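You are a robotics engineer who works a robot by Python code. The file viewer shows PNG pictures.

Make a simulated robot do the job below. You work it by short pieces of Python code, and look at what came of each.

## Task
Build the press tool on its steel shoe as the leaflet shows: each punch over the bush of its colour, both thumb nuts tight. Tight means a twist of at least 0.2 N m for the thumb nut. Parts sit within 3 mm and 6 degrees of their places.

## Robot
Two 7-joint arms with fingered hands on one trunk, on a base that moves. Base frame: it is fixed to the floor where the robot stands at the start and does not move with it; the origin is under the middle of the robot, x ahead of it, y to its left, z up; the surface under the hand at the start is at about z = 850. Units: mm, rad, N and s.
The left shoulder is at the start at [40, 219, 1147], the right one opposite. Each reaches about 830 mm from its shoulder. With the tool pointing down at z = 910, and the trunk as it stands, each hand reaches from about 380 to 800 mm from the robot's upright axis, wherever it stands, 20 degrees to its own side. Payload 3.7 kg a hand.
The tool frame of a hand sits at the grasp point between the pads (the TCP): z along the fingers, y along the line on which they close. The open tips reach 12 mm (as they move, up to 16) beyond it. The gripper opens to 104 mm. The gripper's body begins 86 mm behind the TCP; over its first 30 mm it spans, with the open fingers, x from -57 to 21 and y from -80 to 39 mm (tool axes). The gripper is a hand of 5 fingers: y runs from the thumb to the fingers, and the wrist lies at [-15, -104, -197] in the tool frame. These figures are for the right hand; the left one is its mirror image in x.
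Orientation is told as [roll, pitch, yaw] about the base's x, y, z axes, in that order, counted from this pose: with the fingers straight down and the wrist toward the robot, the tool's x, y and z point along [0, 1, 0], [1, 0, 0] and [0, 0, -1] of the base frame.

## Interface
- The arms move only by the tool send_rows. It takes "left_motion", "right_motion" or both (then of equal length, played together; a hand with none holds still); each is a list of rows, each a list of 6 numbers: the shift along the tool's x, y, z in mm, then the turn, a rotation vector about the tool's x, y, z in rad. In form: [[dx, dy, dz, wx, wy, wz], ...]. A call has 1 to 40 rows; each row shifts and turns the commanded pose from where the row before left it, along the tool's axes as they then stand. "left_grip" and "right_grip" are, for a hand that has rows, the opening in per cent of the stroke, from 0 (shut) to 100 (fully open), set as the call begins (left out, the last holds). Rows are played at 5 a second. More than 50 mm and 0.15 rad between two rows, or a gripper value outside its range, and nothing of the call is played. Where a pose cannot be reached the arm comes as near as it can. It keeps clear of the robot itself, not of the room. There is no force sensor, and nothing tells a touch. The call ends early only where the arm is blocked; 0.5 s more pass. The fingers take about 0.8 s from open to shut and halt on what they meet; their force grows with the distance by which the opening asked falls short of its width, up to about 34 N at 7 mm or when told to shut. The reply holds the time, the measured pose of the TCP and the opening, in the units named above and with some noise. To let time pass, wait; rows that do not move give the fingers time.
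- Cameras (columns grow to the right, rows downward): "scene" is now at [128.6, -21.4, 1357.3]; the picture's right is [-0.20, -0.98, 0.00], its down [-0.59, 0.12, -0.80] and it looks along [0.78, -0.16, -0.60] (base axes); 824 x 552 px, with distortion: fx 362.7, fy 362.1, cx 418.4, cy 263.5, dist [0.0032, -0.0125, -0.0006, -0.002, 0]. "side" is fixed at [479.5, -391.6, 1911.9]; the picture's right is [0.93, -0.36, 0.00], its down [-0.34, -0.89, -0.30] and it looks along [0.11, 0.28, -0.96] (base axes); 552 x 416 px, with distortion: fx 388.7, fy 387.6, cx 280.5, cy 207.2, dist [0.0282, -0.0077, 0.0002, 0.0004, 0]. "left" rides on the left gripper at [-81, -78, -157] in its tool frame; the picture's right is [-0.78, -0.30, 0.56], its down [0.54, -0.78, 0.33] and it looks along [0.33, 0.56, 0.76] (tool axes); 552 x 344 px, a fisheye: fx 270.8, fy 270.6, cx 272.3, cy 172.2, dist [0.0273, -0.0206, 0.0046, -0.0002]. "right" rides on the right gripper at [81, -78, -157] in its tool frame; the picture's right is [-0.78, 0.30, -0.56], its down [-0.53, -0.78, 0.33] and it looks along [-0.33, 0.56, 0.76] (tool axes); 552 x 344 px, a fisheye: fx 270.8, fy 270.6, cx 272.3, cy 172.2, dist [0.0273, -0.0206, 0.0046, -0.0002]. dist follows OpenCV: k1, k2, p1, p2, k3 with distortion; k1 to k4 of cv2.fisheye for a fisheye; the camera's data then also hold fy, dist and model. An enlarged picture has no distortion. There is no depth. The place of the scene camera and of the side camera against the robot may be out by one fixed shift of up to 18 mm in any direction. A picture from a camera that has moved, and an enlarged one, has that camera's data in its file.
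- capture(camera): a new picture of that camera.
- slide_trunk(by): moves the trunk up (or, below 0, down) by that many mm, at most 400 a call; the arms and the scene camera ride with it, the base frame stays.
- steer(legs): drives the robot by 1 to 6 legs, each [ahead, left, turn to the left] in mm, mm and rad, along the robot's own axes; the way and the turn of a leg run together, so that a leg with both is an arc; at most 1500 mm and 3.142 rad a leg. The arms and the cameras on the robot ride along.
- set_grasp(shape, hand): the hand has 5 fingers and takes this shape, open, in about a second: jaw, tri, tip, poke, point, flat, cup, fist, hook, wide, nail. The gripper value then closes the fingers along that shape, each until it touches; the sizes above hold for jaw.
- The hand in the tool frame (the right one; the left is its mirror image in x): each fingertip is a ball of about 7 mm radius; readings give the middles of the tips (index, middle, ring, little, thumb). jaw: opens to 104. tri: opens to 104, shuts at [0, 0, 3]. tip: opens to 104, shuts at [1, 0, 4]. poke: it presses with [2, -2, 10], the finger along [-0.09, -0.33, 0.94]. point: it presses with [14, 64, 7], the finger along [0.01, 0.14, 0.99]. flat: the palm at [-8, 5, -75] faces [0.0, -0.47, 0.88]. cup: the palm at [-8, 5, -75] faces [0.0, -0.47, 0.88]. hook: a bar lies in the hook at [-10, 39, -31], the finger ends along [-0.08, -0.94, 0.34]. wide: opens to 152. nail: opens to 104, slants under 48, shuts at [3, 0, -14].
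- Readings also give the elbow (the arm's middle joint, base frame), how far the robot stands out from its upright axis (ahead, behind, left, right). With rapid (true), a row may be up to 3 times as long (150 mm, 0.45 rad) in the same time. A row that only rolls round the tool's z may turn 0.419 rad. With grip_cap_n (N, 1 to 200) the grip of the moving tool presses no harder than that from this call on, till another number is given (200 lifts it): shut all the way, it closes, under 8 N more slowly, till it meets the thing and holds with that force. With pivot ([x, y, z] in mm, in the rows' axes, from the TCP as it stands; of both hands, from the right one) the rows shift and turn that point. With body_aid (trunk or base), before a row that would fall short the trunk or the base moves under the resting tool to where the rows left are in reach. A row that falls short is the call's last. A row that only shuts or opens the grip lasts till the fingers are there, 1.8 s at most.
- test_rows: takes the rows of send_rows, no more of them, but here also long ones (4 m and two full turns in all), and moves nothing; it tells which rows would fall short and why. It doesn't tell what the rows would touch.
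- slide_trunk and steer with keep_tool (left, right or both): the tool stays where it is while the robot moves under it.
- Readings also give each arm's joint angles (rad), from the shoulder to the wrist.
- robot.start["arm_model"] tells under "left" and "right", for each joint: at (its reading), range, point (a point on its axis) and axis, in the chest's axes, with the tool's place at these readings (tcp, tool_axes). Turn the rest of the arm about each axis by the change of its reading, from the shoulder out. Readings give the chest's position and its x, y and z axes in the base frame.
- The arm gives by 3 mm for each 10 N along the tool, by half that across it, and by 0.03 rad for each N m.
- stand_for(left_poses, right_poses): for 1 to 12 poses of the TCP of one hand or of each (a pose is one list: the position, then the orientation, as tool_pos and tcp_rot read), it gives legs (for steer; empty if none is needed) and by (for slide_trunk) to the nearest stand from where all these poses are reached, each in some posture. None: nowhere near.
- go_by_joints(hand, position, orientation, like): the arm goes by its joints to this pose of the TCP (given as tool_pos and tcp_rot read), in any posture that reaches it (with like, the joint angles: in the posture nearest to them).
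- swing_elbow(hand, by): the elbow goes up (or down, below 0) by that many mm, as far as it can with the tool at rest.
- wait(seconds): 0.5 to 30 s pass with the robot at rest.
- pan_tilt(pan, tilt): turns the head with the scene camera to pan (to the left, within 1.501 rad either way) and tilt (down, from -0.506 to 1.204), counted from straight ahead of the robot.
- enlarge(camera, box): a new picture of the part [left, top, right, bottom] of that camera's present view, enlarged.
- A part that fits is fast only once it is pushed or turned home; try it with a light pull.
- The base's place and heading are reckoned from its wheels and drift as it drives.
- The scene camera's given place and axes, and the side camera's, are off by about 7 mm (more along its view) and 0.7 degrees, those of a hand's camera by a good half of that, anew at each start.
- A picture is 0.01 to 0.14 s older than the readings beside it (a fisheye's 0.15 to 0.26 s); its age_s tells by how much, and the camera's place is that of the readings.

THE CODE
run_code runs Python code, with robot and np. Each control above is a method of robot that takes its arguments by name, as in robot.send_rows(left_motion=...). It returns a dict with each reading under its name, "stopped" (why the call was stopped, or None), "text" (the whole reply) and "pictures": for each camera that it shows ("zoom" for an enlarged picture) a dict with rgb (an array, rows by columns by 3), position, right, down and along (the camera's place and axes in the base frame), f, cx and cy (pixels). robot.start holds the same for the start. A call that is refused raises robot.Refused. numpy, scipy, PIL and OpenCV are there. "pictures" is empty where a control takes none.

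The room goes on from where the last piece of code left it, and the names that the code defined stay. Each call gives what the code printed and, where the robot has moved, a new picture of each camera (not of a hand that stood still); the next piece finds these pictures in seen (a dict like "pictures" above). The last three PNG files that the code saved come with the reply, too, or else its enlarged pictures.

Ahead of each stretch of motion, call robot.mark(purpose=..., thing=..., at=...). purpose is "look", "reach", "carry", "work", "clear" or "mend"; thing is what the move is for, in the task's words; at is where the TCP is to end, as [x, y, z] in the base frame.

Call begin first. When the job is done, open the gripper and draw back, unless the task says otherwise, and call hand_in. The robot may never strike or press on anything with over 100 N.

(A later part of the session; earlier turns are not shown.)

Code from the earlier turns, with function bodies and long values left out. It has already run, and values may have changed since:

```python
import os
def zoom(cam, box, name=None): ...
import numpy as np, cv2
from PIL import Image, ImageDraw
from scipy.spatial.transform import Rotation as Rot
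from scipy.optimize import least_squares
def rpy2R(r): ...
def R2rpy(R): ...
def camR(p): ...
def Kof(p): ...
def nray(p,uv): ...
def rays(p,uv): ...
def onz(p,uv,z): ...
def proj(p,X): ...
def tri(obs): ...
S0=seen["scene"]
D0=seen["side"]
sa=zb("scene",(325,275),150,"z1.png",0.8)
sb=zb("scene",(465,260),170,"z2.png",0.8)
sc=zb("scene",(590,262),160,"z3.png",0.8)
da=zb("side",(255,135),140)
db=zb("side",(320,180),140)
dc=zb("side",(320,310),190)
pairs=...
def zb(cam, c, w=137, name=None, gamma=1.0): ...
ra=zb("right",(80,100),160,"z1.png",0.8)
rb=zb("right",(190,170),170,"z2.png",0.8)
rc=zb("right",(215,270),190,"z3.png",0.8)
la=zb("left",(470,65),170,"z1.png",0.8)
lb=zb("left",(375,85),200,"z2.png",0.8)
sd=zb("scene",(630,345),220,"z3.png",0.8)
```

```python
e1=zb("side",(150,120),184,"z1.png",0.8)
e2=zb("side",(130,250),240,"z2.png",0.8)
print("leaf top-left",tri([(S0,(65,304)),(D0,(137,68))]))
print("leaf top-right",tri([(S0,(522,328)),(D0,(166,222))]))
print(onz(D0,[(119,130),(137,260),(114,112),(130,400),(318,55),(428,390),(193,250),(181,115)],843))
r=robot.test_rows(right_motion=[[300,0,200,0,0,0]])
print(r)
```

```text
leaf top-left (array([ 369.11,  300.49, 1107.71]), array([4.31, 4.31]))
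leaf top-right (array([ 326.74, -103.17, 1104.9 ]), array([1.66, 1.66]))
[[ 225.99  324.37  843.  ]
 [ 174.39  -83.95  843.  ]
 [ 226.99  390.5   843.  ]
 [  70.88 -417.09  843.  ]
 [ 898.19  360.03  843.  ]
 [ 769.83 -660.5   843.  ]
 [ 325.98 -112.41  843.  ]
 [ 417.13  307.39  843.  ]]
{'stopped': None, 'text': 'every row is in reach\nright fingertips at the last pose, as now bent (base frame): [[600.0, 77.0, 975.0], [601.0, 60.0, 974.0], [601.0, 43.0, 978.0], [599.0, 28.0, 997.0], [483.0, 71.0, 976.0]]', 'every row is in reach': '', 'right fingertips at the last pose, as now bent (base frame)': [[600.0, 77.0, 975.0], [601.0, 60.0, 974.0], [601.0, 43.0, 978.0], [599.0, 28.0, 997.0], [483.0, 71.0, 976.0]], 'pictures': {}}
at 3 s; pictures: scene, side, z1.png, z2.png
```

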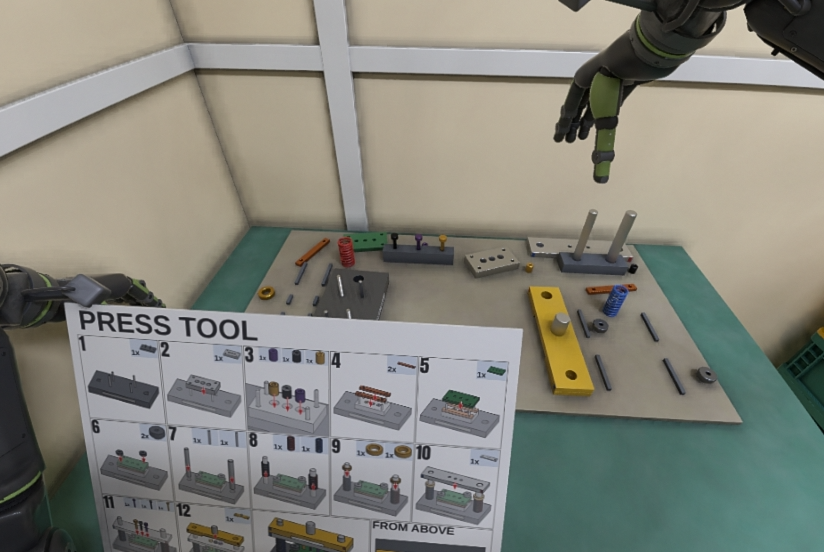

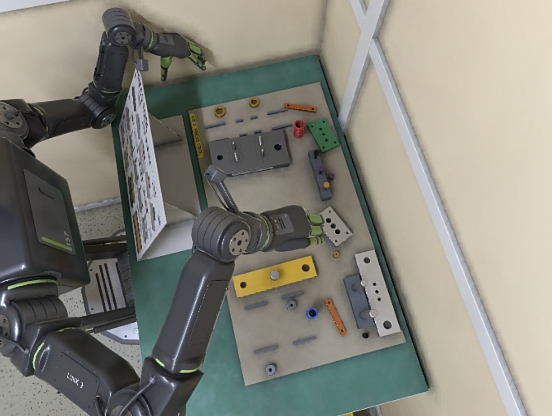

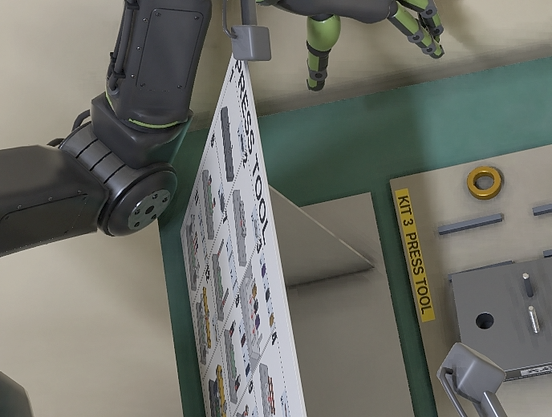

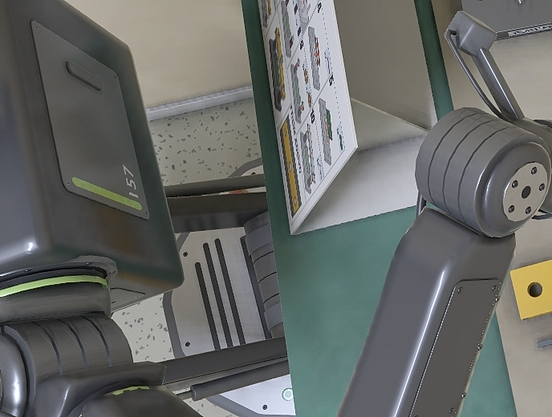

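```python
d=np.radians
def P(x,y,z,yaw): return [x,y,z,0,0,d(yaw)]
for name,kw in {
 "R die":dict(right_poses=[P(714,-190,860,25),P(570,100,880,81)]),
 "R purple":dict(right_poses=[P(771,-50,860,20),P(570,100,880,81)]),
 "R green":dict(right_poses=[P(801,85,856,10),P(570,100,880,81)]),
 "L green":dict(left_poses=[P(801,85,856,10),P(570,100,880,-99)]),
 "R strip1":dict(right_poses=[P(771,198,856,61),P(570,100,880,81)]),
 "L strip1":dict(left_poses=[P(771,198,856,61),P(570,100,880,81)]),
 "R pplate":dict(right_poses=[P(755,-395,856,-7),P(570,100,940,81)]),
 }.items():
    r=robot.stand_for(**kw); print(name, r["text"])
e3=zb("side",(110,285),110,"z1.png",0.6)
e4=zb("side",(340,110),120,"z2.png",0.8)
e5=zb("scene",(360,225),140,"z3.png",0.8)
```

```text
R die legs: [[75.0, 0.0, 0.0], [0.0, 0.0, 0.262]]
by: 0.0
R purple legs: [[75.0, 75.0, 0.0], [0.0, 0.0, 0.524]]
by: 0.0
R green legs: [[75.0, 150.0, 0.0], [0.0, 0.0, 0.524]]
by: 0.0
L green legs: [[75.0, 0.0, 0.0], [0.0, 0.0, -0.524]]
by: 0.0
R strip1 legs: [[75.0, 150.0, 0.0], [0.0, 0.0, 0.524]]
by: 0.0
L strip1 legs: [[75.0, 0.0, 0.0], [0.0, 0.0, -0.524]]
by: 0.0
R pplate legs: [[75.0, -75.0, 0.0], [0.0, 0.0, 0.262]]
by: 0.0
at 3 s; pictures: scene, side, z1.png, z2.png, z3.png
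```

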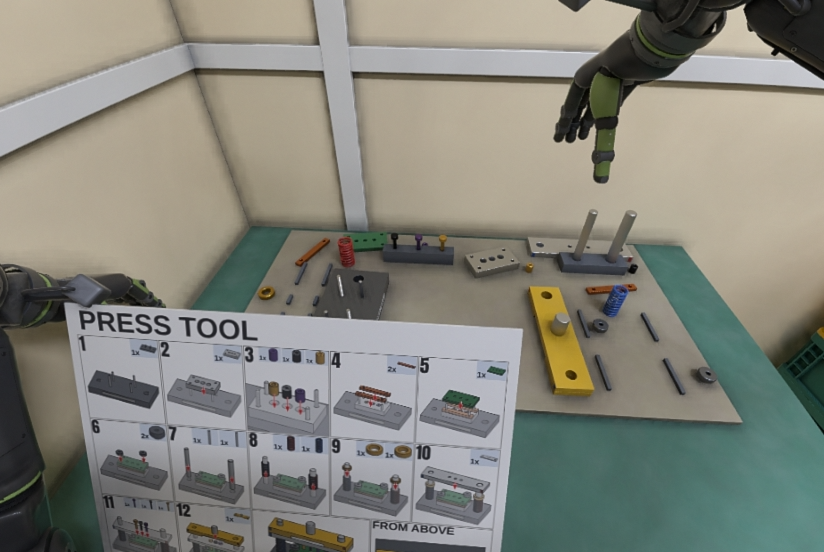

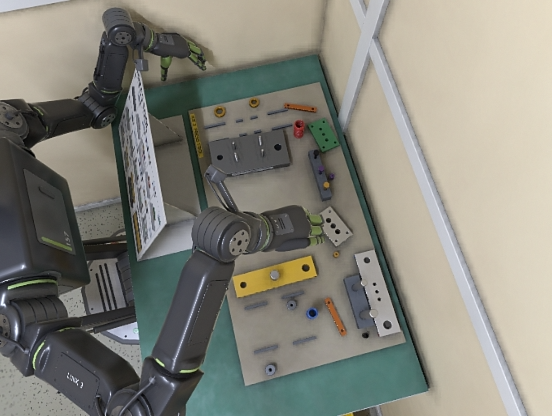

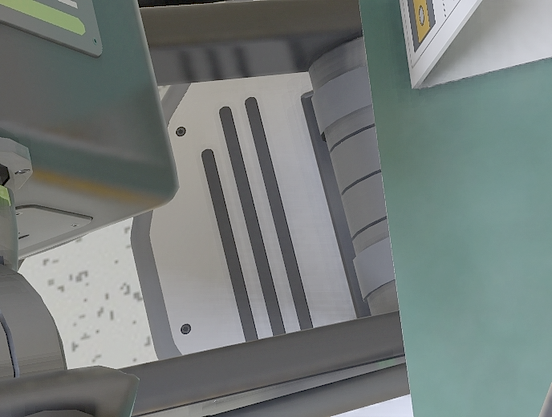

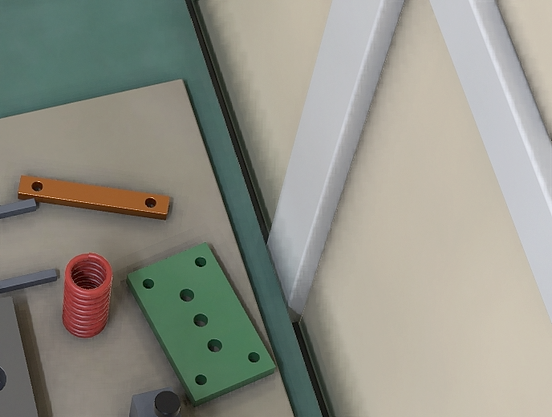

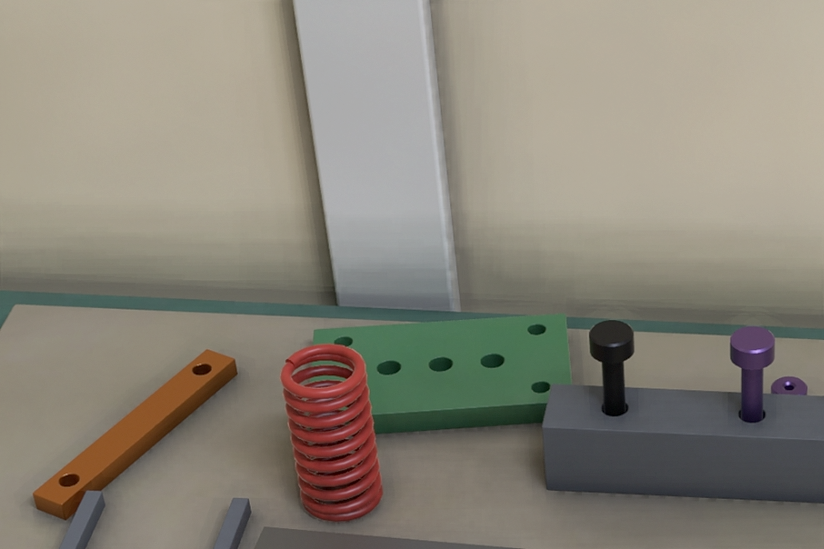

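```python
np.set_printoptions(precision=4, suppress=True, linewidth=160)
for i in range(4):
    r=robot.enlarge(camera="right",box=[100,100,300,225]); p=r["pictures"]["zoom"]
    print(p["position"],p["along"],p["right"], list(r.keys()) if i==0 else "")
for i in range(3):
    r=robot.capture(camera="scene"); p=r["pictures"]["scene"]
    print(p["position"],p["along"], list(r.keys()) if i==0 else "")
print(r["text"])
np.set_printoptions(precision=2, suppress=True, linewidth=160)
f1=zb("scene",(200,170),400,"z1.png",0.8)
f2=zb("side",(220,70),260,"z2.png",0.8)
L0=robot.capture(camera="left")["pictures"]["left"]
Image.fromarray(cv2.resize(L0["rgb"],None,fx=1.6,fy=1.6,interpolation=cv2.INTER_CUBIC)).save("z3.png")
```

```text
[ 467.  -146.6 1332.2] [ 0.5541 -0.3344 -0.7622] [ 0.2971 -0.7759  0.5565] ['stopped', 'text', '2.38 times; it has an f, cx and cy of its own', 'pictures']
[ 467.  -146.6 1332.2] [ 0.5541 -0.3344 -0.7622] [ 0.2971 -0.7759  0.5565] 
[ 467.  -146.6 1332.2] [ 0.5541 -0.3344 -0.7622] [ 0.2971 -0.7759  0.5565] 
[ 467.  -146.6 1332.2] [ 0.5541 -0.3344 -0.7622] [ 0.2971 -0.7759  0.5565] 
[ 127.3   -4.8 1350.6] [ 0.7612 -0.0371 -0.6475] ['stopped', 'text', 'taken', 'pictures']
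[ 127.3   -4.8 1350.6] [ 0.7612 -0.0371 -0.6475] 
[ 127.3   -4.8 1350.6] [ 0.7612 -0.0371 -0.6475] 
taken
at 3 s; pictures: z1.png, z2.png, z3.png
```

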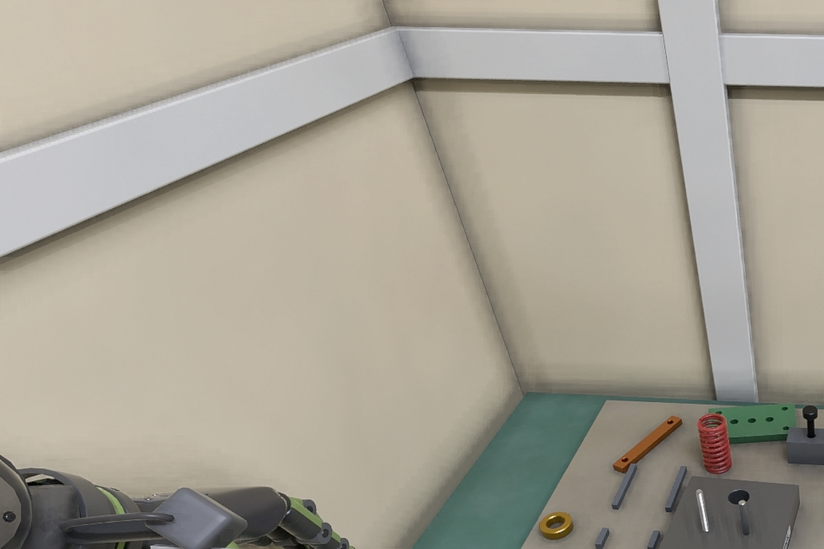

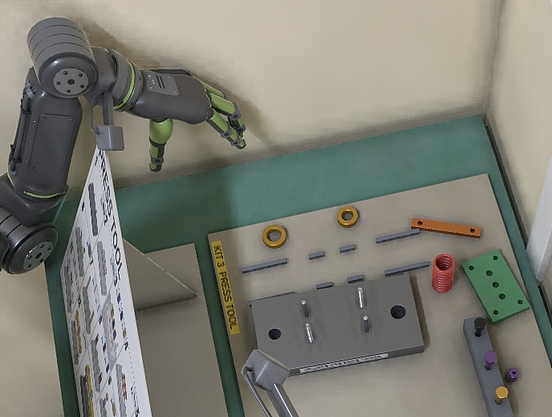

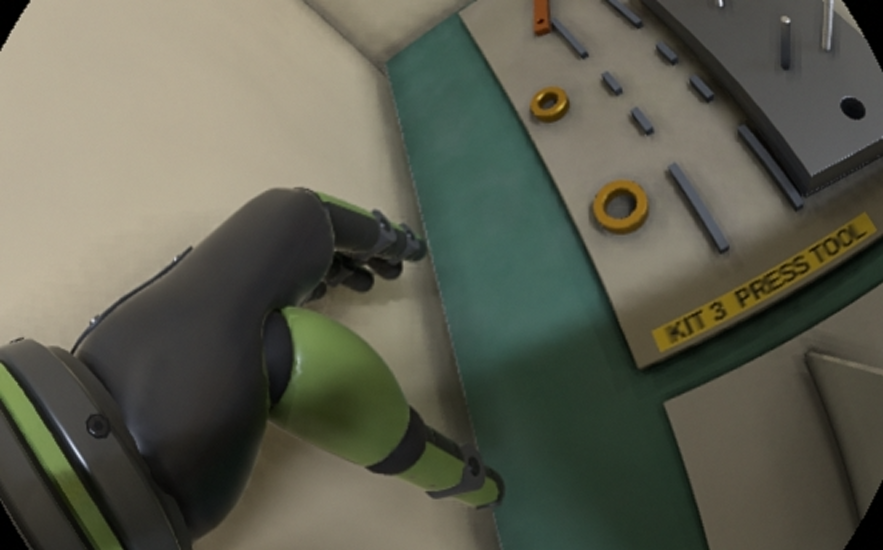

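```python
for p,n in [(S0,"scene"),(D0,"side"),(L0,"left")]+[(q,"scene") for q in (sa,sb,sc,sd,e5,f1)]+[(q,"side") for q in (da,db,dc,e1,e2,e3,e4,f2)]+[(q,"right") for q in (ra,rb,rc)]+[(q,"left") for q in (la,lb)]:
    p["cam"]=n
add={
"shoe hole far":[(ra,(302.5,326))],
"shoe corner far-right":[(ra,(388,355)),(la,(254,257))],
"shoe corner far-left":[(la,(108,367)),(lb,(306,46))],
"stud far-left top":[(ra,(191,300)),(la,(207,293))],
"dowel far-right top":[(ra,(250,347)),(la,(278,257))],
"dowel near-left top":[(ra,(47,365)),(la,(290,355))],
"stud near-right top":[(ra,(104,402)),(la,(406,273))],
"shoe hole near":[(da,(137,296)),(la,(377,437)),(ra,(17,458))],
"ring small top":[(lb,(144,275)),(ra,(29,190))],
"ring big top":[(lb,(237,411)),(da,(136,114))],
"strip1 hole a":[(ra,(228,190)),(lb,(141.5,150))],
"strip1 hole b":[(ra,(335,191)),(lb,(146.5,69))],
"green mid hole":[(ra,(426,256)),(e5,(441,364)),(e4,(200,320))],
"black punch":[(ra,(456,297))],
"purple punch":[(ra,(501,333)),(rb,(118,56))],
"gold punch":[(rb,(195,118))],
"purple bush":[(rb,(164,80))],
"die mid":[(rb,(312.5,269))],
"die h1":[(rb,(262,223)),(sb,(442.5,258.5)),(db,(315,331))],
"die h2":[(rb,(373,262.5)),(sb,(597,226)),(db,(383,414))],
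"die h3":[(rb,(362,313.5)),(sb,(639,277)),(rc,(301.5,21)),(dc,(324,9))],
"die h4":[(rb,(246,276)),(sb,(480,312.5))],
"gold bush":[(rb,(394,357)),(rc,(328,59))],
"pillar thin":[(rc,(520,76))],
"pplate hole blue":[(rb,(482,309)),(rc,(401,18))],
"strip2 a":[(rb,(483.5,526)),(rc,(402,198)),(sd,(271,66.5))],
"yellow hole red":[(rb,(341,486)),(rc,(284,165)),(sd,(99,89))],
"yellow hole blue":[(rc,(123,428)),(sd,(189,380.5)),(dc,(53,136))],
"shank top":[(rc,(228,281)),(sd,(158,170)),(dc,(145,106))],
"nut1":[(rc,(329,305)),(sd,(298,194.5)),(dc,(193.5,195))],
"nut2":[(rc,(419,537)),(sd,(698,377)),(dc,(132,382))],
"mat far-left":[(sa,(230,29)),(da,(531,2)),(ra,(295,112)),(lb,(26,144)),(e4,(183,79))],
"table far-left":[(f1,(526,392)),(f2,(484,115)),(ra,(211,23)),(L0,(241,41))],
}
OBS={k:list(v) for k,v in pairs.items()}
for k,v in add.items(): OBS.setdefault(k,[]).extend(v)
CAL={c:np.zeros(6) for c in ("scene","side","left","right")}
def cor(p,CAL_=None):
    c=(CAL_ or CAL)[p["cam"]]
    R=camR(p); q=dict(p)
    q["position"]=np.array(p["position"],float)+R@c[:3]
    R2=R@Rot.from_rotvec(c[3:]).as_matrix()
    q["right"],q["down"],q["along"]=R2.T
    return q
def ba0():
    names=list(OBS); cams=list(CAL)
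    X0=np.array([tri(OBS[k])[0] for k in names])
    def res(x):
        C={c:x[6*i:6*i+6]*[1,1,1,.001,.001,.001] for i,c in enumerate(cams)}
        sh=x[24:27]; X=x[27:].reshape(-1,3); out=[]; cache={}
        for k,Xk in zip(names,X):
            for p,uv in OBS[k]:
                if id(p) not in cache: cache[id(p)]=cor(p,C)
                out.extend((proj(cache[id(p)],Xk)-uv)/0.8)
        for i,c in enumerate(cams):
            if c in("scene","side"):
                R=camR(S0 if c=="scene" else D0)
                out.extend((C[c][:3]-R.T@sh)/[4,4,7]); out.extend(C[c][3:]/0.008)
            else:
                out.extend(C[c][:3]/2.5); out.extend(C[c][3:]/0.0045)
        out.extend(sh/8)
        return np.array(out)
    s=least_squares(res,np.r_[np.zeros(27),X0.ravel()],loss="soft_l1",f_scale=1.5)
    for i,c in enumerate(cams): CAL[c]=s.x[6*i:6*i+6]*[1,1,1,.001,.001,.001]; print(c,s.x[6*i:6*i+6])
    print("shift",s.x[24:27])
    W={k:X for k,X in zip(names,s.x[27:].reshape(-1,3))}
    for k in names: print(k,W[k],np.array([np.linalg.norm(proj(cor(p),W[k])-uv) for p,uv in OBS[k]]))
    return W
W=ba0()
```

```text
scene [  0.36  -6.66 -12.12  -0.82   4.38  -3.24]
side [-7.31  5.57 -0.4   5.43 -1.47 -1.3 ]
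left [ 2.    0.55  3.45  0.02 -6.8   3.97]
right [  1.21  -1.14  -2.48  -1.61   0.2  -10.04]
shift [-5.71 -1.5   5.88]
shoe hole far [642.57  82.84 885.85] [0.46 0.54 0.42]
shoe corner far-left [677.49 132.4  883.58] [1.26 2.95 3.39 1.26]
shoe corner far-right [658.18  24.55 884.71] [0.16 0.23 2.59 0.59]
stud far-left top [599.62 109.29 933.56] [0.12 0.66 0.25 0.19]
dowel far-right top [593.48  71.84 923.9 ] [0.55 0.26 0.56 1.  ]
dowel near-left top [525.17 122.22 924.32] [0.41 0.21 0.43 0.84]
stud near-right top [518.74  84.85 933.23] [0.65 0.1  0.62 0.27]
ring small top [631.83 258.18 870.78] [0.66 1.52 0.93 2.32]
strip1 hole a [725.14 211.44 868.31] [0.61 0.89 0.25 0.82]
strip1 hole b [791.51 173.4  867.94] [0.7  0.82 0.4  0.8 ]
red spring top [720.07 111.97 919.59] [0.27 0.58]
green mid hole [787.44  80.36 870.  ] [0.56 0.27 0.49 0.58 0.63]
black punch [731.07  11.81 924.36] [0.26 0.05 0.52]
purple punch [725.22 -37.7  924.28] [0.55 0.73 0.36 1.47]
gold punch [719.55 -87.33 923.77] [0.44 0.67 1.06]
purple bush [757.43 -53.3  878.05] [0.06 0.13 0.16]
die mid [ 701.36 -191.05  877.72] [0.14 0.25 0.39]
gold bush [ 677.95 -265.85  878.18] [0.37 0.8  0.73 0.84]
black bush [ 665.93 -482.29  877.66] [0.26 0.65]
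pillar thin [ 687.   -365.1   998.75] [0.29 0.52 1.08]
pillar thick [ 678.72 -434.55  999.06] [0.   0.01]
pplate hole blue [ 748.94 -309.54  874.3 ] [0.22 0.34 0.27 0.35]
strip2 a [ 610.87 -374.92  868.67] [0.28 0.59 0.28 0.44 0.14]
strip2 b [ 615.66 -450.55  868.78] [0.08 0.19]
blue spring [ 557.6  -384.71  918.5 ] [0.25 0.75]
yellow hole red [ 587.56 -271.08  880.24] [0.37 0.72 0.18 0.3  0.56]
shoe hole near [475.71 111.42 885.43] [1.1  0.05 0.43]
ring big top [522.51 265.79 870.84] [0.05 0.09]
die h1 [ 709.43 -149.31  878.1 ] [0.36 0.1  0.45]
die h2 [ 729.42 -222.52  878.24] [0.29 0.52 1.8 ]
die h3 [ 692.94 -232.84  878.09] [0.5  0.23 0.56 0.66]
die h4 [ 672.79 -159.43  878.02] [0.07 0.05]
yellow hole blue [ 418.62 -254.31  880.3 ] [0.23 0.09 0.42]
shank top [ 503.52 -262.62  913.94] [0.6  0.24 0.58]
nut1 [ 518.26 -346.6   875.17] [0.13 0.23 0.52]
nut2 [ 412.91 -471.59  876.02] [0.3  0.18 0.32]
mat far-left [851.57 259.74 857.95] [0.26 1.83 0.2  0.39 0.57]
table far-left [890.74 369.88 846.28] [0.38 2.28 0.44 0.7 ]
at 3 s; pictures: none, as the robot has not moved
```

```python
def T(obs): return tri([(cor(p),uv) for p,uv in obs])
def Z(p,uv,z): return onz(cor(p),uv,z)
def vline(obs):
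    A=[];b=[]
    for p,uv in obs:
        q=cor(p); dd=rays(q,uv)[0][:2]; dd/=np.linalg.norm(dd); n=np.array([-dd[1],dd[0]]); A.append(n); b.append(n@q["position"][:2])
    A=np.array(A);b=np.array(b); x=np.linalg.lstsq(A,b,rcond=None)[0]; return x,A@x-b
print("corner",vline([(f1,(384,3)),(f1,(430,125)),(f1,(500,320)),(f2,(496,10)),(f2,(490,80)),(L0,(192,2)),(L0,(225,29))]))
print("table left edge",Z(f2,[(484,115),(300,152),(110,191)],851), Z(L0,[(241,41),(271,172),(311,340)],851))
print("table far edge",Z(e4,[(187,0),(320,416)],851), Z(D0,[(428,390)],851))
print("table front edge",Z(e2,[(243,0),(295,416)],851), Z(e1,[(160,230),(185,416)],851))
print("post",T([(e4,(268,245)),(e5,(337,305))]),T([(e4,(295,320)),(e5,(450,311))]))
g1=zb("scene",(90,310),137,"z1.png",0.8)
g2=zb("side",(135,60),92,"z2.png",0.8)
g3=zb("scene",(60,130),137,"z3.png",0.8)
for q,n in((g1,"scene"),(g2,"side"),(g3,"scene")): q["cam"]=n
```

```text
corner (array([896.61, 376.19]), array([-0.66,  1.49,  2.41, -2.93,  1.77, -3.11,  0.72]))
table left edge [[888.95 362.5  851.  ]
 [604.64 399.74 851.  ]
 [319.84 435.68 851.  ]] [[878.43 368.04 851.  ]
 [573.3  407.82 851.  ]
 [375.6  432.22 851.  ]]
table far edge [[881.27 322.98 851.  ]
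 [838.85  -2.   851.  ]] [[ 759.72 -654.11  851.  ]]
table front edge [[ 187.91  229.22  851.  ]
 [ 121.73 -286.48  851.  ]] [[200.08 341.04 851.  ]
 [175.55 136.21 851.  ]]
post (array([858.9 , 128.28, 848.04]), array([1.9, 1.9])) (array([857.06,  77.6 , 842.26]), array([6.23, 6.23]))
at 3 s; pictures: z1.png, z2.png, z3.png
```

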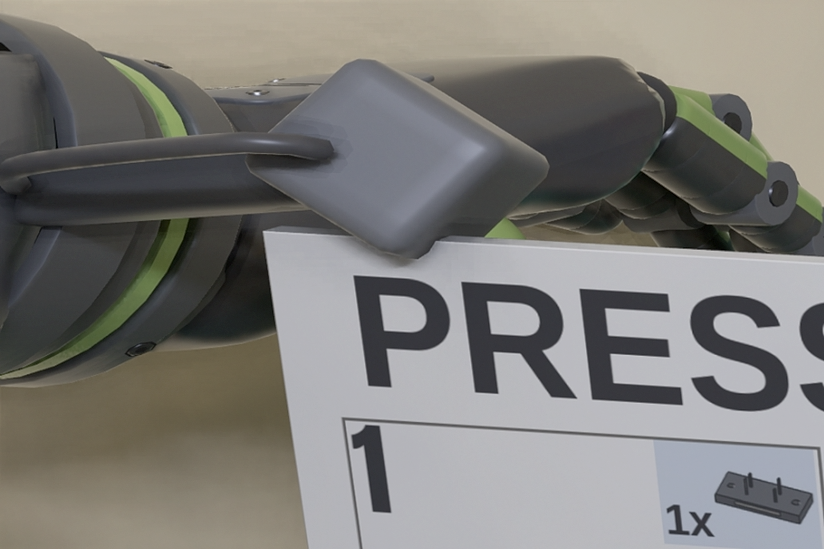

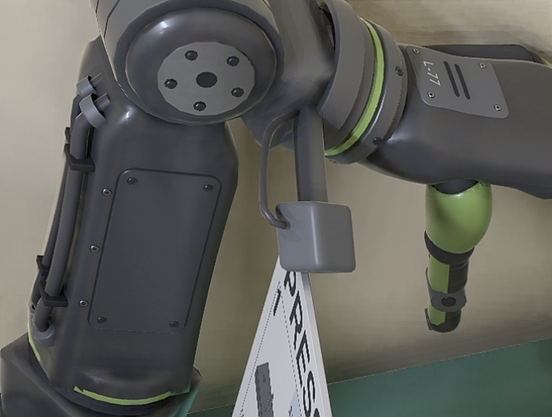

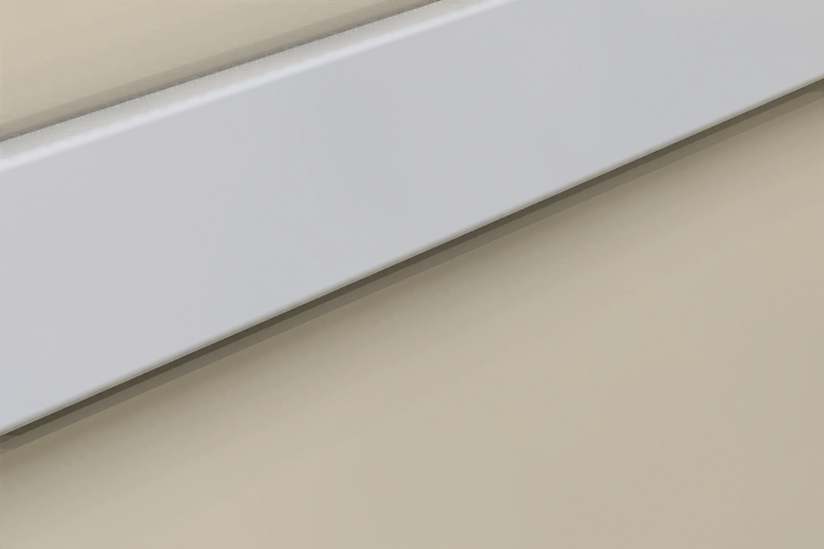

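```python
g4=zb("scene",(500,345),137,"z1.png",0.8); g4["cam"]="scene"
g5=zb("side",(155,235),92,"z2.png",0.8); g5["cam"]="side"
g6=zb("side",(375,40),92,"z3.png",0.8); g6["cam"]="side"
print("lcam",cor(L0)["position"], proj(cor(g1),cor(L0)["position"]), proj(cor(g2),cor(L0)["position"]))
# rail on the left wall
ang=d(-7.3); ux=np.array([np.cos(ang),np.sin(ang),0]); uy=np.array([-np.sin(ang),np.cos(ang),0])
C=np.array([896.6,376.2,0])
def onplane(p,uv,P0,n):
    q=cor(p); dd=rays(q,uv); t=((P0-q["position"])@n)/(dd@n); return q["position"]+dd*t[:,None]
print(onplane(f1,[(390,27),(0,151)],C,uy), onplane(f1,[(0,257),(413,78)],C-15*uy,uy))
```

```text
lcam [ 386.29  293.68 1104.58] [479.62 203.78] [352.25 251.67]
[[ 891.85  376.81 1241.85]
 [ 537.87  422.15 1242.36]] [[ 492.42  412.85 1204.34]
 [ 874.35  363.93 1204.29]]
at 3 s; pictures: z1.png, z2.png, z3.png
```

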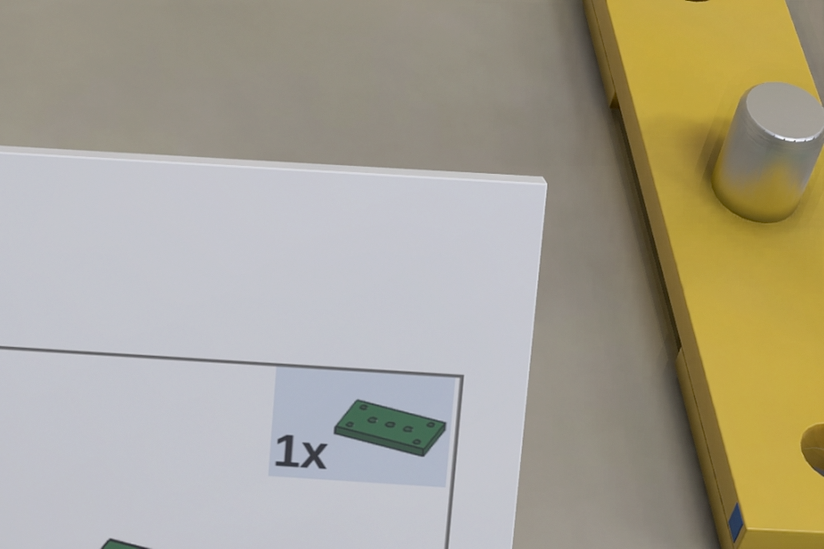

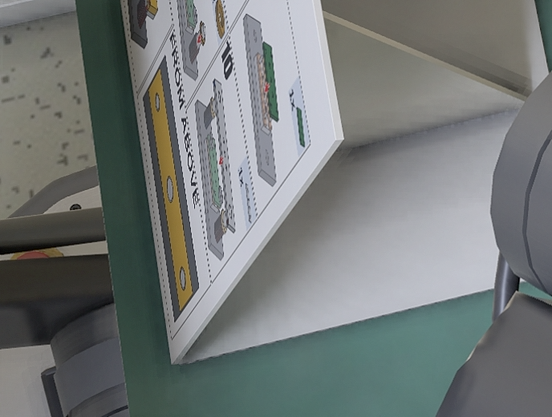

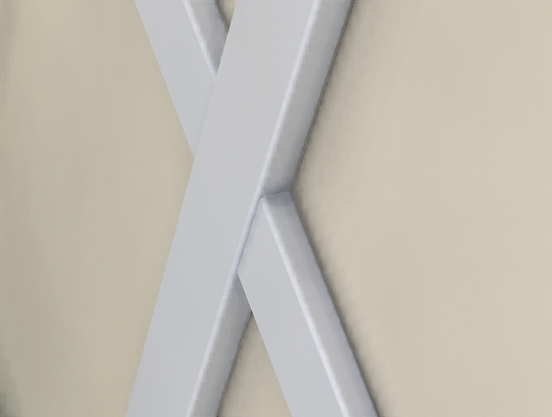

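```python
TR,e=T([(g4,(546,183)),(g5,(337,139))]); print("top right",TR,e)
print("top left on same z",Z(g1,(263,233),TR[2]), Z(g2,[(303,275),(327,416)],TR[2]))
print("bottom right",Z(g5,(172,363),852))
lib2=r'''
AM=robot.start["arm_model"]
def fk(hand,q,chest):
    m=AM[hand]; R=np.eye(3); t=np.zeros(3); pts=[]; axs=[]
    for i in range(7):
        p=R@np.array(m["point"][i])+t; a=R@np.array(m["axis"][i]); a/=np.linalg.norm(a)
        pts.append(p); axs.append(a)
        Ri=Rot.from_rotvec(a*(q[i]-m["at"][i])).as_matrix()
        R=Ri@R; t=Ri@(t-p)+p
    tcp=R@np.array(m["tcp"])+t; Rt=R@np.array(m["tool_axes"]).T
    c,h=chest; Rc=Rot.from_euler("z",h).as_matrix()
    return Rc@tcp+c, Rc@Rt, np.array(pts)@Rc.T+c
def ik(hand,pos,R,chest,q0,elb=None,w=0.0):
    lo,hi=np.array(AM[hand]["range"]).T
    def f(q):
        t,Rt,pts=fk(hand,q,chest)
        o=[t-pos,300*Rot.from_matrix(Rt@R.T).as_rotvec(),0.3*(q-q0)]
        if elb is not None: o.append(w*(pts[3]-elb))
        return np.concatenate(o)
    s=least_squares(f,np.clip(q0,lo+.03,hi-.03),bounds=(lo+.02,hi-.02),max_nfev=60)
    t,Rt,pts=fk(hand,s.x,chest)
    return s.x,np.linalg.norm(s.fun[:6]),pts
'''
exec(lib2)
ch0=(np.array([1.7,0.7,1146.4]),0.0)
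for h in("left","right"):
    t,R,pts=fk(h,robot.start[h+"_joint angles"],ch0); print(t,R2rpy(R)); print(pts)
```

```text
top right [ 319.58 -106.73 1116.54] [0.01 0.01]
top left on same z [ 369.04  309.84 1116.54] [[ 366.11  279.77 1116.54]
 [ 358.26  212.67 1116.54]]
bottom right [169.26 -86.91 852.  ]
[461.46 373.96 953.14] [ 0. -0. -0.]
[[  39.5   151.2  1147.1 ]
 [  39.5   219.7  1147.1 ]
 [  79.23  263.8  1072.72]
 [ 187.68  371.73  910.57]
 [ 251.47  384.38  980.99]
 [ 356.47  389.04 1150.1 ]
 [ 389.69  388.96 1106.22]]
[ 540.78 -228.74 1179.25] [ 0. -0. -0.]
[[  39.5  -150.1  1147.  ]
 [  39.5  -218.6  1147.  ]
 [  96.21 -287.29 1180.61]
 [ 241.12 -433.66 1265.93]
 [ 311.59 -382.63 1306.05]
 [ 435.81 -243.77 1376.28]
 [ 469.   -243.79 1332.37]]
at 3 s; pictures: none, as the robot has not moved
```

```python
h1=zb("side",(60,210),150,"z1.png",0.55); h1["cam"]="side"
h2=zb("side",(95,290),150,"z2.png",0.55); h2["cam"]="side"
print(sorted(os.listdir("."))[:14])
im=Image.open(sorted([f for f in os.listdir(".") if "scene" in f])[1]); print(im.info)
a=np.array(im.convert("RGB")); Image.fromarray((255*(a/255.)**0.5).astype(np.uint8)).save("z3.png")
```

```text
['.link', '.mark', '.new', '.shown', 'lib.py', 'now.json', 'pics', 'printed.txt', 'z1.png', 'z2.png', 'z3.png']
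Traceback (most recent call last):
  File "code21", line 5, in <module>
    im=Image.open(sorted([f for f in os.listdir(".") if "scene" in f])[1]); print(im.info)
                  ~~~~~~~~~~~~~~~~~~~~~~~~~~~~~~~~~~~~~~~~~~~~~~~~~~~~^^^
IndexError: list index out of range
at 3 s; pictures: z1.png, z2.png
```

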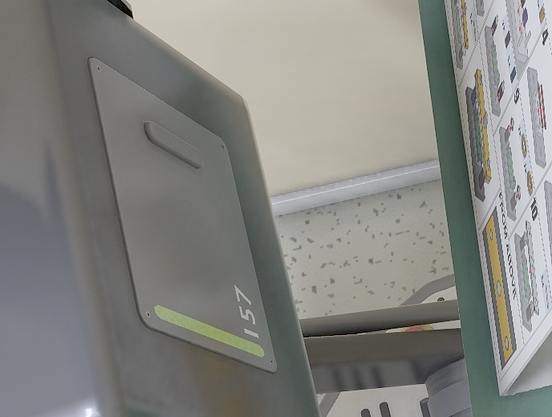

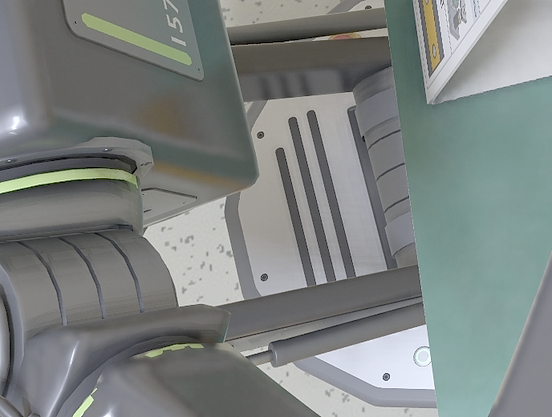

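```python
def mirror(p):
    q=dict(p); M=np.diag([1,-1,1.]); return q,M
def symm(pa,ua,pb,ub):
    qa,qb=cor(pa),cor(pb); M=np.diag([1,-1,1.])
    L=[(qa["position"],rays(qa,ua)[0]),(M@qb["position"],M@rays(qb,ub)[0])]
    A=sum(np.eye(3)-np.outer(v,v) for o,v in L); b=sum((np.eye(3)-np.outer(v,v))@o for o,v in L)
    X=np.linalg.solve(A,b); return X,np.linalg.norm(np.cross(X-L[0][0],L[0][1]))
print("plate top",symm(h1,(98,68),h1,(149,316)))
print("plate bottom",symm(h1,(223,147),h1,(274,366)))
print("chest bottom",symm(h1,(245,100),h2,(255,183)))
def plane(p,u1,u2):
    q=cor(p); v=rays(q,[u1,u2]); n=np.cross(*v); n/=np.linalg.norm(n); return n,n@q["position"]
M=np.diag([1,-1,1.])
for (a,b),(c,e) in [(((230,45),(388,37)),((225,322),(420,283))), (((235,60),(388,50)),((225,322),(420,283)))]:
    n1,d1=plane(h2,a,b); n2,d2=plane(h2,c,e); n2=M@n2
    for x in (0,100,200,300):
        print(x,np.linalg.solve(np.array([n1[1:],n2[1:]]),[d1-n1[0]*x,d2-n2[0]*x]))
print(os.listdir("pics")[:8])
```

```text
plate top (array([ 100.26,   75.36, 1179.25]), np.float64(0.2819323219205642))
plate bottom (array([  99.09,   76.42, 1046.9 ]), np.float64(0.45725721303975925))
chest bottom (array([ 93.4 , 137.36, 988.94]), np.float64(1.266312785430578))
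0 [135.85 398.9 ]
100 [137.09 264.68]
200 [138.34 130.46]
300 [139.59  -3.76]
0 [130.87 356.6 ]
100 [132.43 225.06]
200 [133.99  93.52]
300 [135.56 -38.01]
['011_zoom.png', '001_scene.png', '021_zoom.png', '001_right.png', '066_zoom.json', '007_zoom.json', '031_zoom.json', '060_left.json']
at 3 s; pictures: none, as the robot has not moved
```

```python
print("green holes",Z(e4,[(148,283),(201,262),(254,357),(201,380)],870))
TL=np.array([369,309.8,1116.5]); BR=np.array([169.3,-86.9,852]); BL=BR+(TL-TR)
LEAF=np.array([BR+(BL-BR)*a+(TR-BR)*b for a in np.linspace(0,1,43) for b in np.linspace(0,1,31)])
def segd(Pts,a,b):
    t=np.clip((Pts-a)@(b-a)/((b-a)@(b-a)),0,1); return np.linalg.norm(Pts-a-t[:,None]*(b-a),axis=1).min()
def leafclear(pts): return min(segd(LEAF,pts[1],pts[3])-55,segd(LEAF,pts[3],pts[5])-50,segd(LEAF,pts[5],pts[6])-55)
keys={"die":(701,-191,866,15),"shoe81":(559,97,893,81),"gold":(678,-266,868,40),"black":(666,-482,868,-7),"purple":(757,-53,868,83),
"strip2":(613,-413,865,4),"strip1":(758,192,865,60),"green":(787,80,865,13),"nut1":(518,-347,870,30),"nut2":(413,-472,870,30),
"thin":(687,-365,985,30),"nearP":(476,111,985,81),"nearPlow":(476,111,915,81),"farP":(643,83,915,81),"red":(720,112,905,60),"ringB":(522,266,866,60),"ringS":(632,258,866,60),
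"pplate":(738,-394,868,-7),"punchB":(731,12,920,0),"yellow":(503,-263,905,84),"top":(559,97,1050,81)}
q00=np.array(robot.start["right_joint angles"])
for st in [(100,0,25,80),(100,-20,20,80),(90,0,30,80)]:
    ch=(np.array([st[0]+1.7,st[1],1146.4+st[3]]),d(st[2])); print("stand",st)
    for k,(x,y,z,yw) in keys.items():
        q,e,pts=ik("right",np.array([x,y,z]),rpy2R([0,0,d(yw)]),ch,q00)
        print(f"  {k:9s} err {e:5.1f} SW {np.linalg.norm(pts[5]-pts[1]):4.0f} leaf {leafclear(pts):4.0f} elbow {pts[3].round()} q {q}")
```

```text
green holes [[766.16 117.62 870.  ]
 [804.34 119.52 870.  ]
 [809.51  44.02 870.  ]
 [771.44  41.14 870.  ]]
stand (100, 0, 25, 80)
  die       err   0.0 SW  413 leaf  107 elbow [ 434. -424. 1207.] q [ 1.42  1.35 -1.95  1.79 -2.4   0.64 -2.02]
  shoe81    err   0.0 SW  397 leaf   89 elbow [ 529. -281. 1196.] q [ 1.46  0.81 -1.89  1.86 -1.9   0.58 -2.92]
  gold      err  27.0 SW  423 leaf  107 elbow [ 389. -457. 1221.] q [ 1.96  1.53 -2.55  1.75 -1.85  0.35 -2.98]
  black     err   0.0 SW  477 leaf  107 elbow [ 301. -491. 1203.] q [ 1.75  1.84 -2.23  1.49 -1.88  0.47 -2.69]
  purple    err 103.2 SW  461 leaf  100 elbow [ 525. -295. 1255.] q [ 1.77  0.83 -2.55  1.57 -1.88  0.04 -2.98]
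  strip2    err   0.0 SW  412 leaf  107 elbow [ 257. -498. 1197.] q [ 1.73  1.98 -2.22  1.79 -2.08  0.5  -2.66]
  strip1    err  27.3 SW  561 leaf   56 elbow [ 539. -130. 1180.] q [ 1.44  0.32 -1.96  0.95 -1.57  0.48 -2.98]
  green     err   0.0 SW  538 leaf   65 elbow [ 541. -189. 1167.] q [ 1.37  0.51 -1.8   1.12 -2.23  0.86 -1.95]
  nut1      err   0.0 SW  348 leaf  107 elbow [ 264. -492. 1292.] q [ 0.94  2.01 -1.84  2.07 -1.91  0.06 -2.98]
  nut2      err   0.0 SW  402 leaf  107 elbow [ 224. -482. 1335.] q [ 0.82  2.19 -2.1   1.84 -2.58 -0.48 -2.47]
  thin      err  52.0 SW  404 leaf  107 elbow [ 338. -466. 1322.] q [ 0.34  1.93 -0.87  1.83 -1.57  0.36 -2.98]
  nearP     err   0.0 SW  313 leaf   89 elbow [ 532. -279. 1227.] q [ 1.58  0.81 -1.75  2.2  -2.    0.85 -2.57]
  nearPlow  err   0.0 SW  330 leaf   86 elbow [ 531. -273. 1187.] q [ 1.42  0.78 -1.82  2.13 -2.22  0.77 -2.53]
  farP      err  32.0 SW  428 leaf   99 elbow [ 535. -231. 1299.] q [ 1.9   0.61 -2.48  1.72 -1.57  0.19 -2.98]
  red       err   2.5 SW  506 leaf   83 elbow [ 544. -220. 1218.] q [ 1.57  0.61 -2.    1.32 -1.57  0.51 -2.98]
  ringB     err   0.0 SW  463 leaf   48 elbow [ 531. -100. 1173.] q [ 1.42  0.23 -1.91  1.56 -2.35  0.81 -2.02]
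  ringS     err   0.0 SW  526 leaf   46 elbow [ 531. -109. 1163.] q [ 1.38  0.25 -1.82  1.2  -2.01  0.65 -2.54]
  pplate    err   0.0 SW  485 leaf  107 elbow [ 388. -457. 1216.] q [ 1.54  1.53 -2.1   1.44 -2.07  0.5  -2.26]
  punchB    err   0.0 SW  450 leaf   88 elbow [ 534. -268. 1202.] q [ 1.48  0.77 -1.8   1.62 -2.33  1.18 -1.6 ]
  yellow    err   0.0 SW  357 leaf  107 elbow [ 394. -414. 1369.] q [-0.26  2.11 -0.82  2.03 -2.84 -0.5  -2.42]
  top       err   2.9 SW  370 leaf  101 elbow [ 522. -299. 1263.] q [ 1.75  0.87 -1.73  1.97 -1.57  0.87 -2.98]
stand (100, -20, 20, 80)
  die       err   0.0 SW  425 leaf  132 elbow [ 437. -435. 1194.] q [ 1.37  1.18 -1.86  1.74 -2.38  0.7  -2.04]
  shoe81    err   0.0 SW  424 leaf  108 elbow [ 523. -276. 1205.] q [ 1.52  0.61 -1.95  1.74 -1.81  0.54 -2.96]
  gold      err  15.5 SW  434 leaf  132 elbow [ 406. -465. 1243.] q [ 1.9   1.3  -2.55  1.7  -1.72  0.27 -2.98]
  black     err   0.0 SW  470 leaf  132 elbow [ 310. -515. 1215.] q [ 1.63  1.66 -2.17  1.52 -2.    0.45 -2.46]
  purple    err 105.3 SW  473 leaf  121 elbow [ 517. -297. 1259.] q [ 1.75  0.65 -2.55  1.5  -1.81  0.01 -2.98]
  strip2    err   0.0 SW  406 leaf  132 elbow [ 271. -525. 1207.] q [ 1.72  1.79 -2.24  1.82 -2.22  0.5  -2.43]
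  strip1    err  41.3 SW  574 leaf   60 elbow [ 515. -132. 1173.] q [ 1.42  0.15 -1.96  0.83 -1.57  0.49 -2.98]
  green     err   0.0 SW  565 leaf   71 elbow [ 521. -178. 1162.] q [ 1.37  0.29 -1.81  0.92 -2.15  0.82 -2.05]
  nut1      err   0.0 SW  339 leaf  132 elbow [ 223. -531. 1232.] q [ 1.42  1.94 -2.07  2.1  -2.    0.35 -2.98]
  nut2      err   0.0 SW  380 leaf  132 elbow [ 210. -512. 1334.] q [ 0.72  2.12 -1.93  1.93 -2.54 -0.36 -2.49]
  thin      err  41.0 SW  413 leaf  132 elbow [ 338. -495. 1304.] q [-0.04  1.84 -0.39  1.79 -1.57  0.45 -2.98]
  nearP     err   0.0 SW  344 leaf   89 elbow [ 523. -281. 1224.] q [ 1.57  0.63 -1.73  2.08 -1.96  0.85 -2.61]
  nearPlow  err   0.0 SW  360 leaf   86 elbow [ 524. -270. 1200.] q [ 1.49  0.59 -1.88  2.01 -2.16  0.71 -2.53]
  farP      err  38.1 SW  448 leaf  116 elbow [ 524. -244. 1282.] q [ 1.81  0.49 -2.34  1.63 -1.57  0.25 -2.98]
  red       err  10.4 SW  526 leaf   96 elbow [ 530. -219. 1210.] q [ 1.54  0.43 -1.96  1.2  -1.57  0.54 -2.98]
  ringB     err   0.0 SW  495 leaf   46 elbow [ 504. -109. 1158.] q [ 1.37  0.07 -1.85  1.39 -2.27  0.8  -2.17]
  ringS     err   0.0 SW  558 leaf   46 elbow [ 503. -100. 1166.] q [ 1.39  0.04 -1.88  0.98 -1.82  0.6  -2.7 ]
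  pplate    err   0.0 SW  486 leaf  132 elbow [ 390. -476. 1210.] q [ 1.46  1.38 -1.99  1.44 -2.12  0.55 -2.18]
  punchB    err   0.0 SW  477 leaf  105 elbow [ 524. -266. 1198.] q [ 1.48  0.58 -1.79  1.48 -2.3   1.17 -1.64]
  yellow    err   0.0 SW  356 leaf  132 elbow [ 393. -435. 1365.] q [-0.5   2.15 -0.49  2.03 -2.84 -0.44 -2.35]
  top       err   6.2 SW  397 leaf  122 elbow [ 516. -298. 1264.] q [ 1.72  0.68 -1.7   1.86 -1.57  0.87 -2.98]
stand (90, 0, 30, 80)
  die       err   0.0 SW  409 leaf   99 elbow [ 434. -418. 1214.] q [ 1.48  1.47 -2.04  1.81 -2.4   0.61 -2.01]
  shoe81    err   0.0 SW  387 leaf   83 elbow [ 531. -280. 1198.] q [ 1.46  0.93 -1.89  1.9  -1.93  0.57 -2.91]
  gold      err   0.0 SW  443 leaf   99 elbow [ 448. -393. 1307.] q [-0.58  1.94 -0.42  1.66 -2.43 -0.18 -2.09]
  black     err   0.0 SW  480 leaf   99 elbow [ 298. -481. 1197.] q [ 1.75  1.95 -2.2   1.47 -1.84  0.48 -2.78]
  purple    err 104.1 SW  457 leaf   92 elbow [ 526. -295. 1250.] q [ 1.77  0.96 -2.55  1.59 -1.92  0.06 -2.98]
  strip2    err   0.0 SW  416 leaf   99 elbow [ 250. -486. 1189.] q [ 1.75  2.11 -2.19  1.78 -2.02  0.51 -2.77]
  strip1    err  23.1 SW  555 leaf   55 elbow [ 546. -130. 1183.] q [ 1.44  0.45 -1.96  1.   -1.57  0.48 -2.98]
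  green     err   0.0 SW  528 leaf   62 elbow [ 546. -191. 1170.] q [ 1.37  0.64 -1.8   1.19 -2.25  0.86 -1.92]
  nut1      err   0.0 SW  352 leaf   99 elbow [ 279. -475. 1308.] q [ 0.9   2.08 -1.9   2.05 -2.15 -0.03 -2.72]
  nut2      err   0.0 SW  411 leaf   99 elbow [ 236. -469. 1337.] q [ 0.86  2.24 -2.22  1.8  -2.54 -0.53 -2.5 ]
  thin      err  56.5 SW  401 leaf   99 elbow [ 339. -453. 1329.] q [ 0.53  1.99 -1.11  1.84 -1.57  0.32 -2.98]
  nearP     err   0.0 SW  302 leaf   87 elbow [ 533. -278. 1229.] q [ 1.6   0.93 -1.78  2.24 -2.01  0.85 -2.56]
  nearPlow  err   0.0 SW  320 leaf   80 elbow [ 534. -271. 1192.] q [ 1.43  0.9  -1.84  2.18 -2.25  0.75 -2.5 ]
  farP      err  30.3 SW  421 leaf   92 elbow [ 538. -228. 1302.] q [ 1.95  0.72 -2.55  1.76 -1.58  0.17 -2.98]
  red       err   0.5 SW  499 leaf   78 elbow [ 548. -219. 1221.] q [ 1.58  0.73 -2.02  1.36 -1.57  0.5  -2.98]
  ringB     err   0.0 SW  451 leaf   47 elbow [ 539.  -98. 1173.] q [ 1.41  0.34 -1.9   1.61 -2.38  0.82 -1.99]
  ringS     err   0.0 SW  515 leaf   46 elbow [ 540. -110. 1165.] q [ 1.38  0.38 -1.81  1.27 -2.05  0.65 -2.49]
  pplate    err   0.0 SW  485 leaf   99 elbow [ 386. -450. 1215.] q [ 1.63  1.65 -2.17  1.44 -2.04  0.49 -2.31]
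  punchB    err   0.0 SW  441 leaf   82 elbow [ 536. -268. 1206.] q [ 1.49  0.89 -1.82  1.66 -2.33  1.18 -1.59]
  yellow    err   0.0 SW  359 leaf   99 elbow [ 394. -405. 1371.] q [-0.08  2.1  -1.04  2.02 -2.84 -0.53 -2.45]
  top       err   2.7 SW  360 leaf   94 elbow [ 523. -299. 1264.] q [ 1.78  0.99 -1.77  2.01 -1.57  0.87 -2.98]
at 3 s; pictures: none, as the robot has not moved
```

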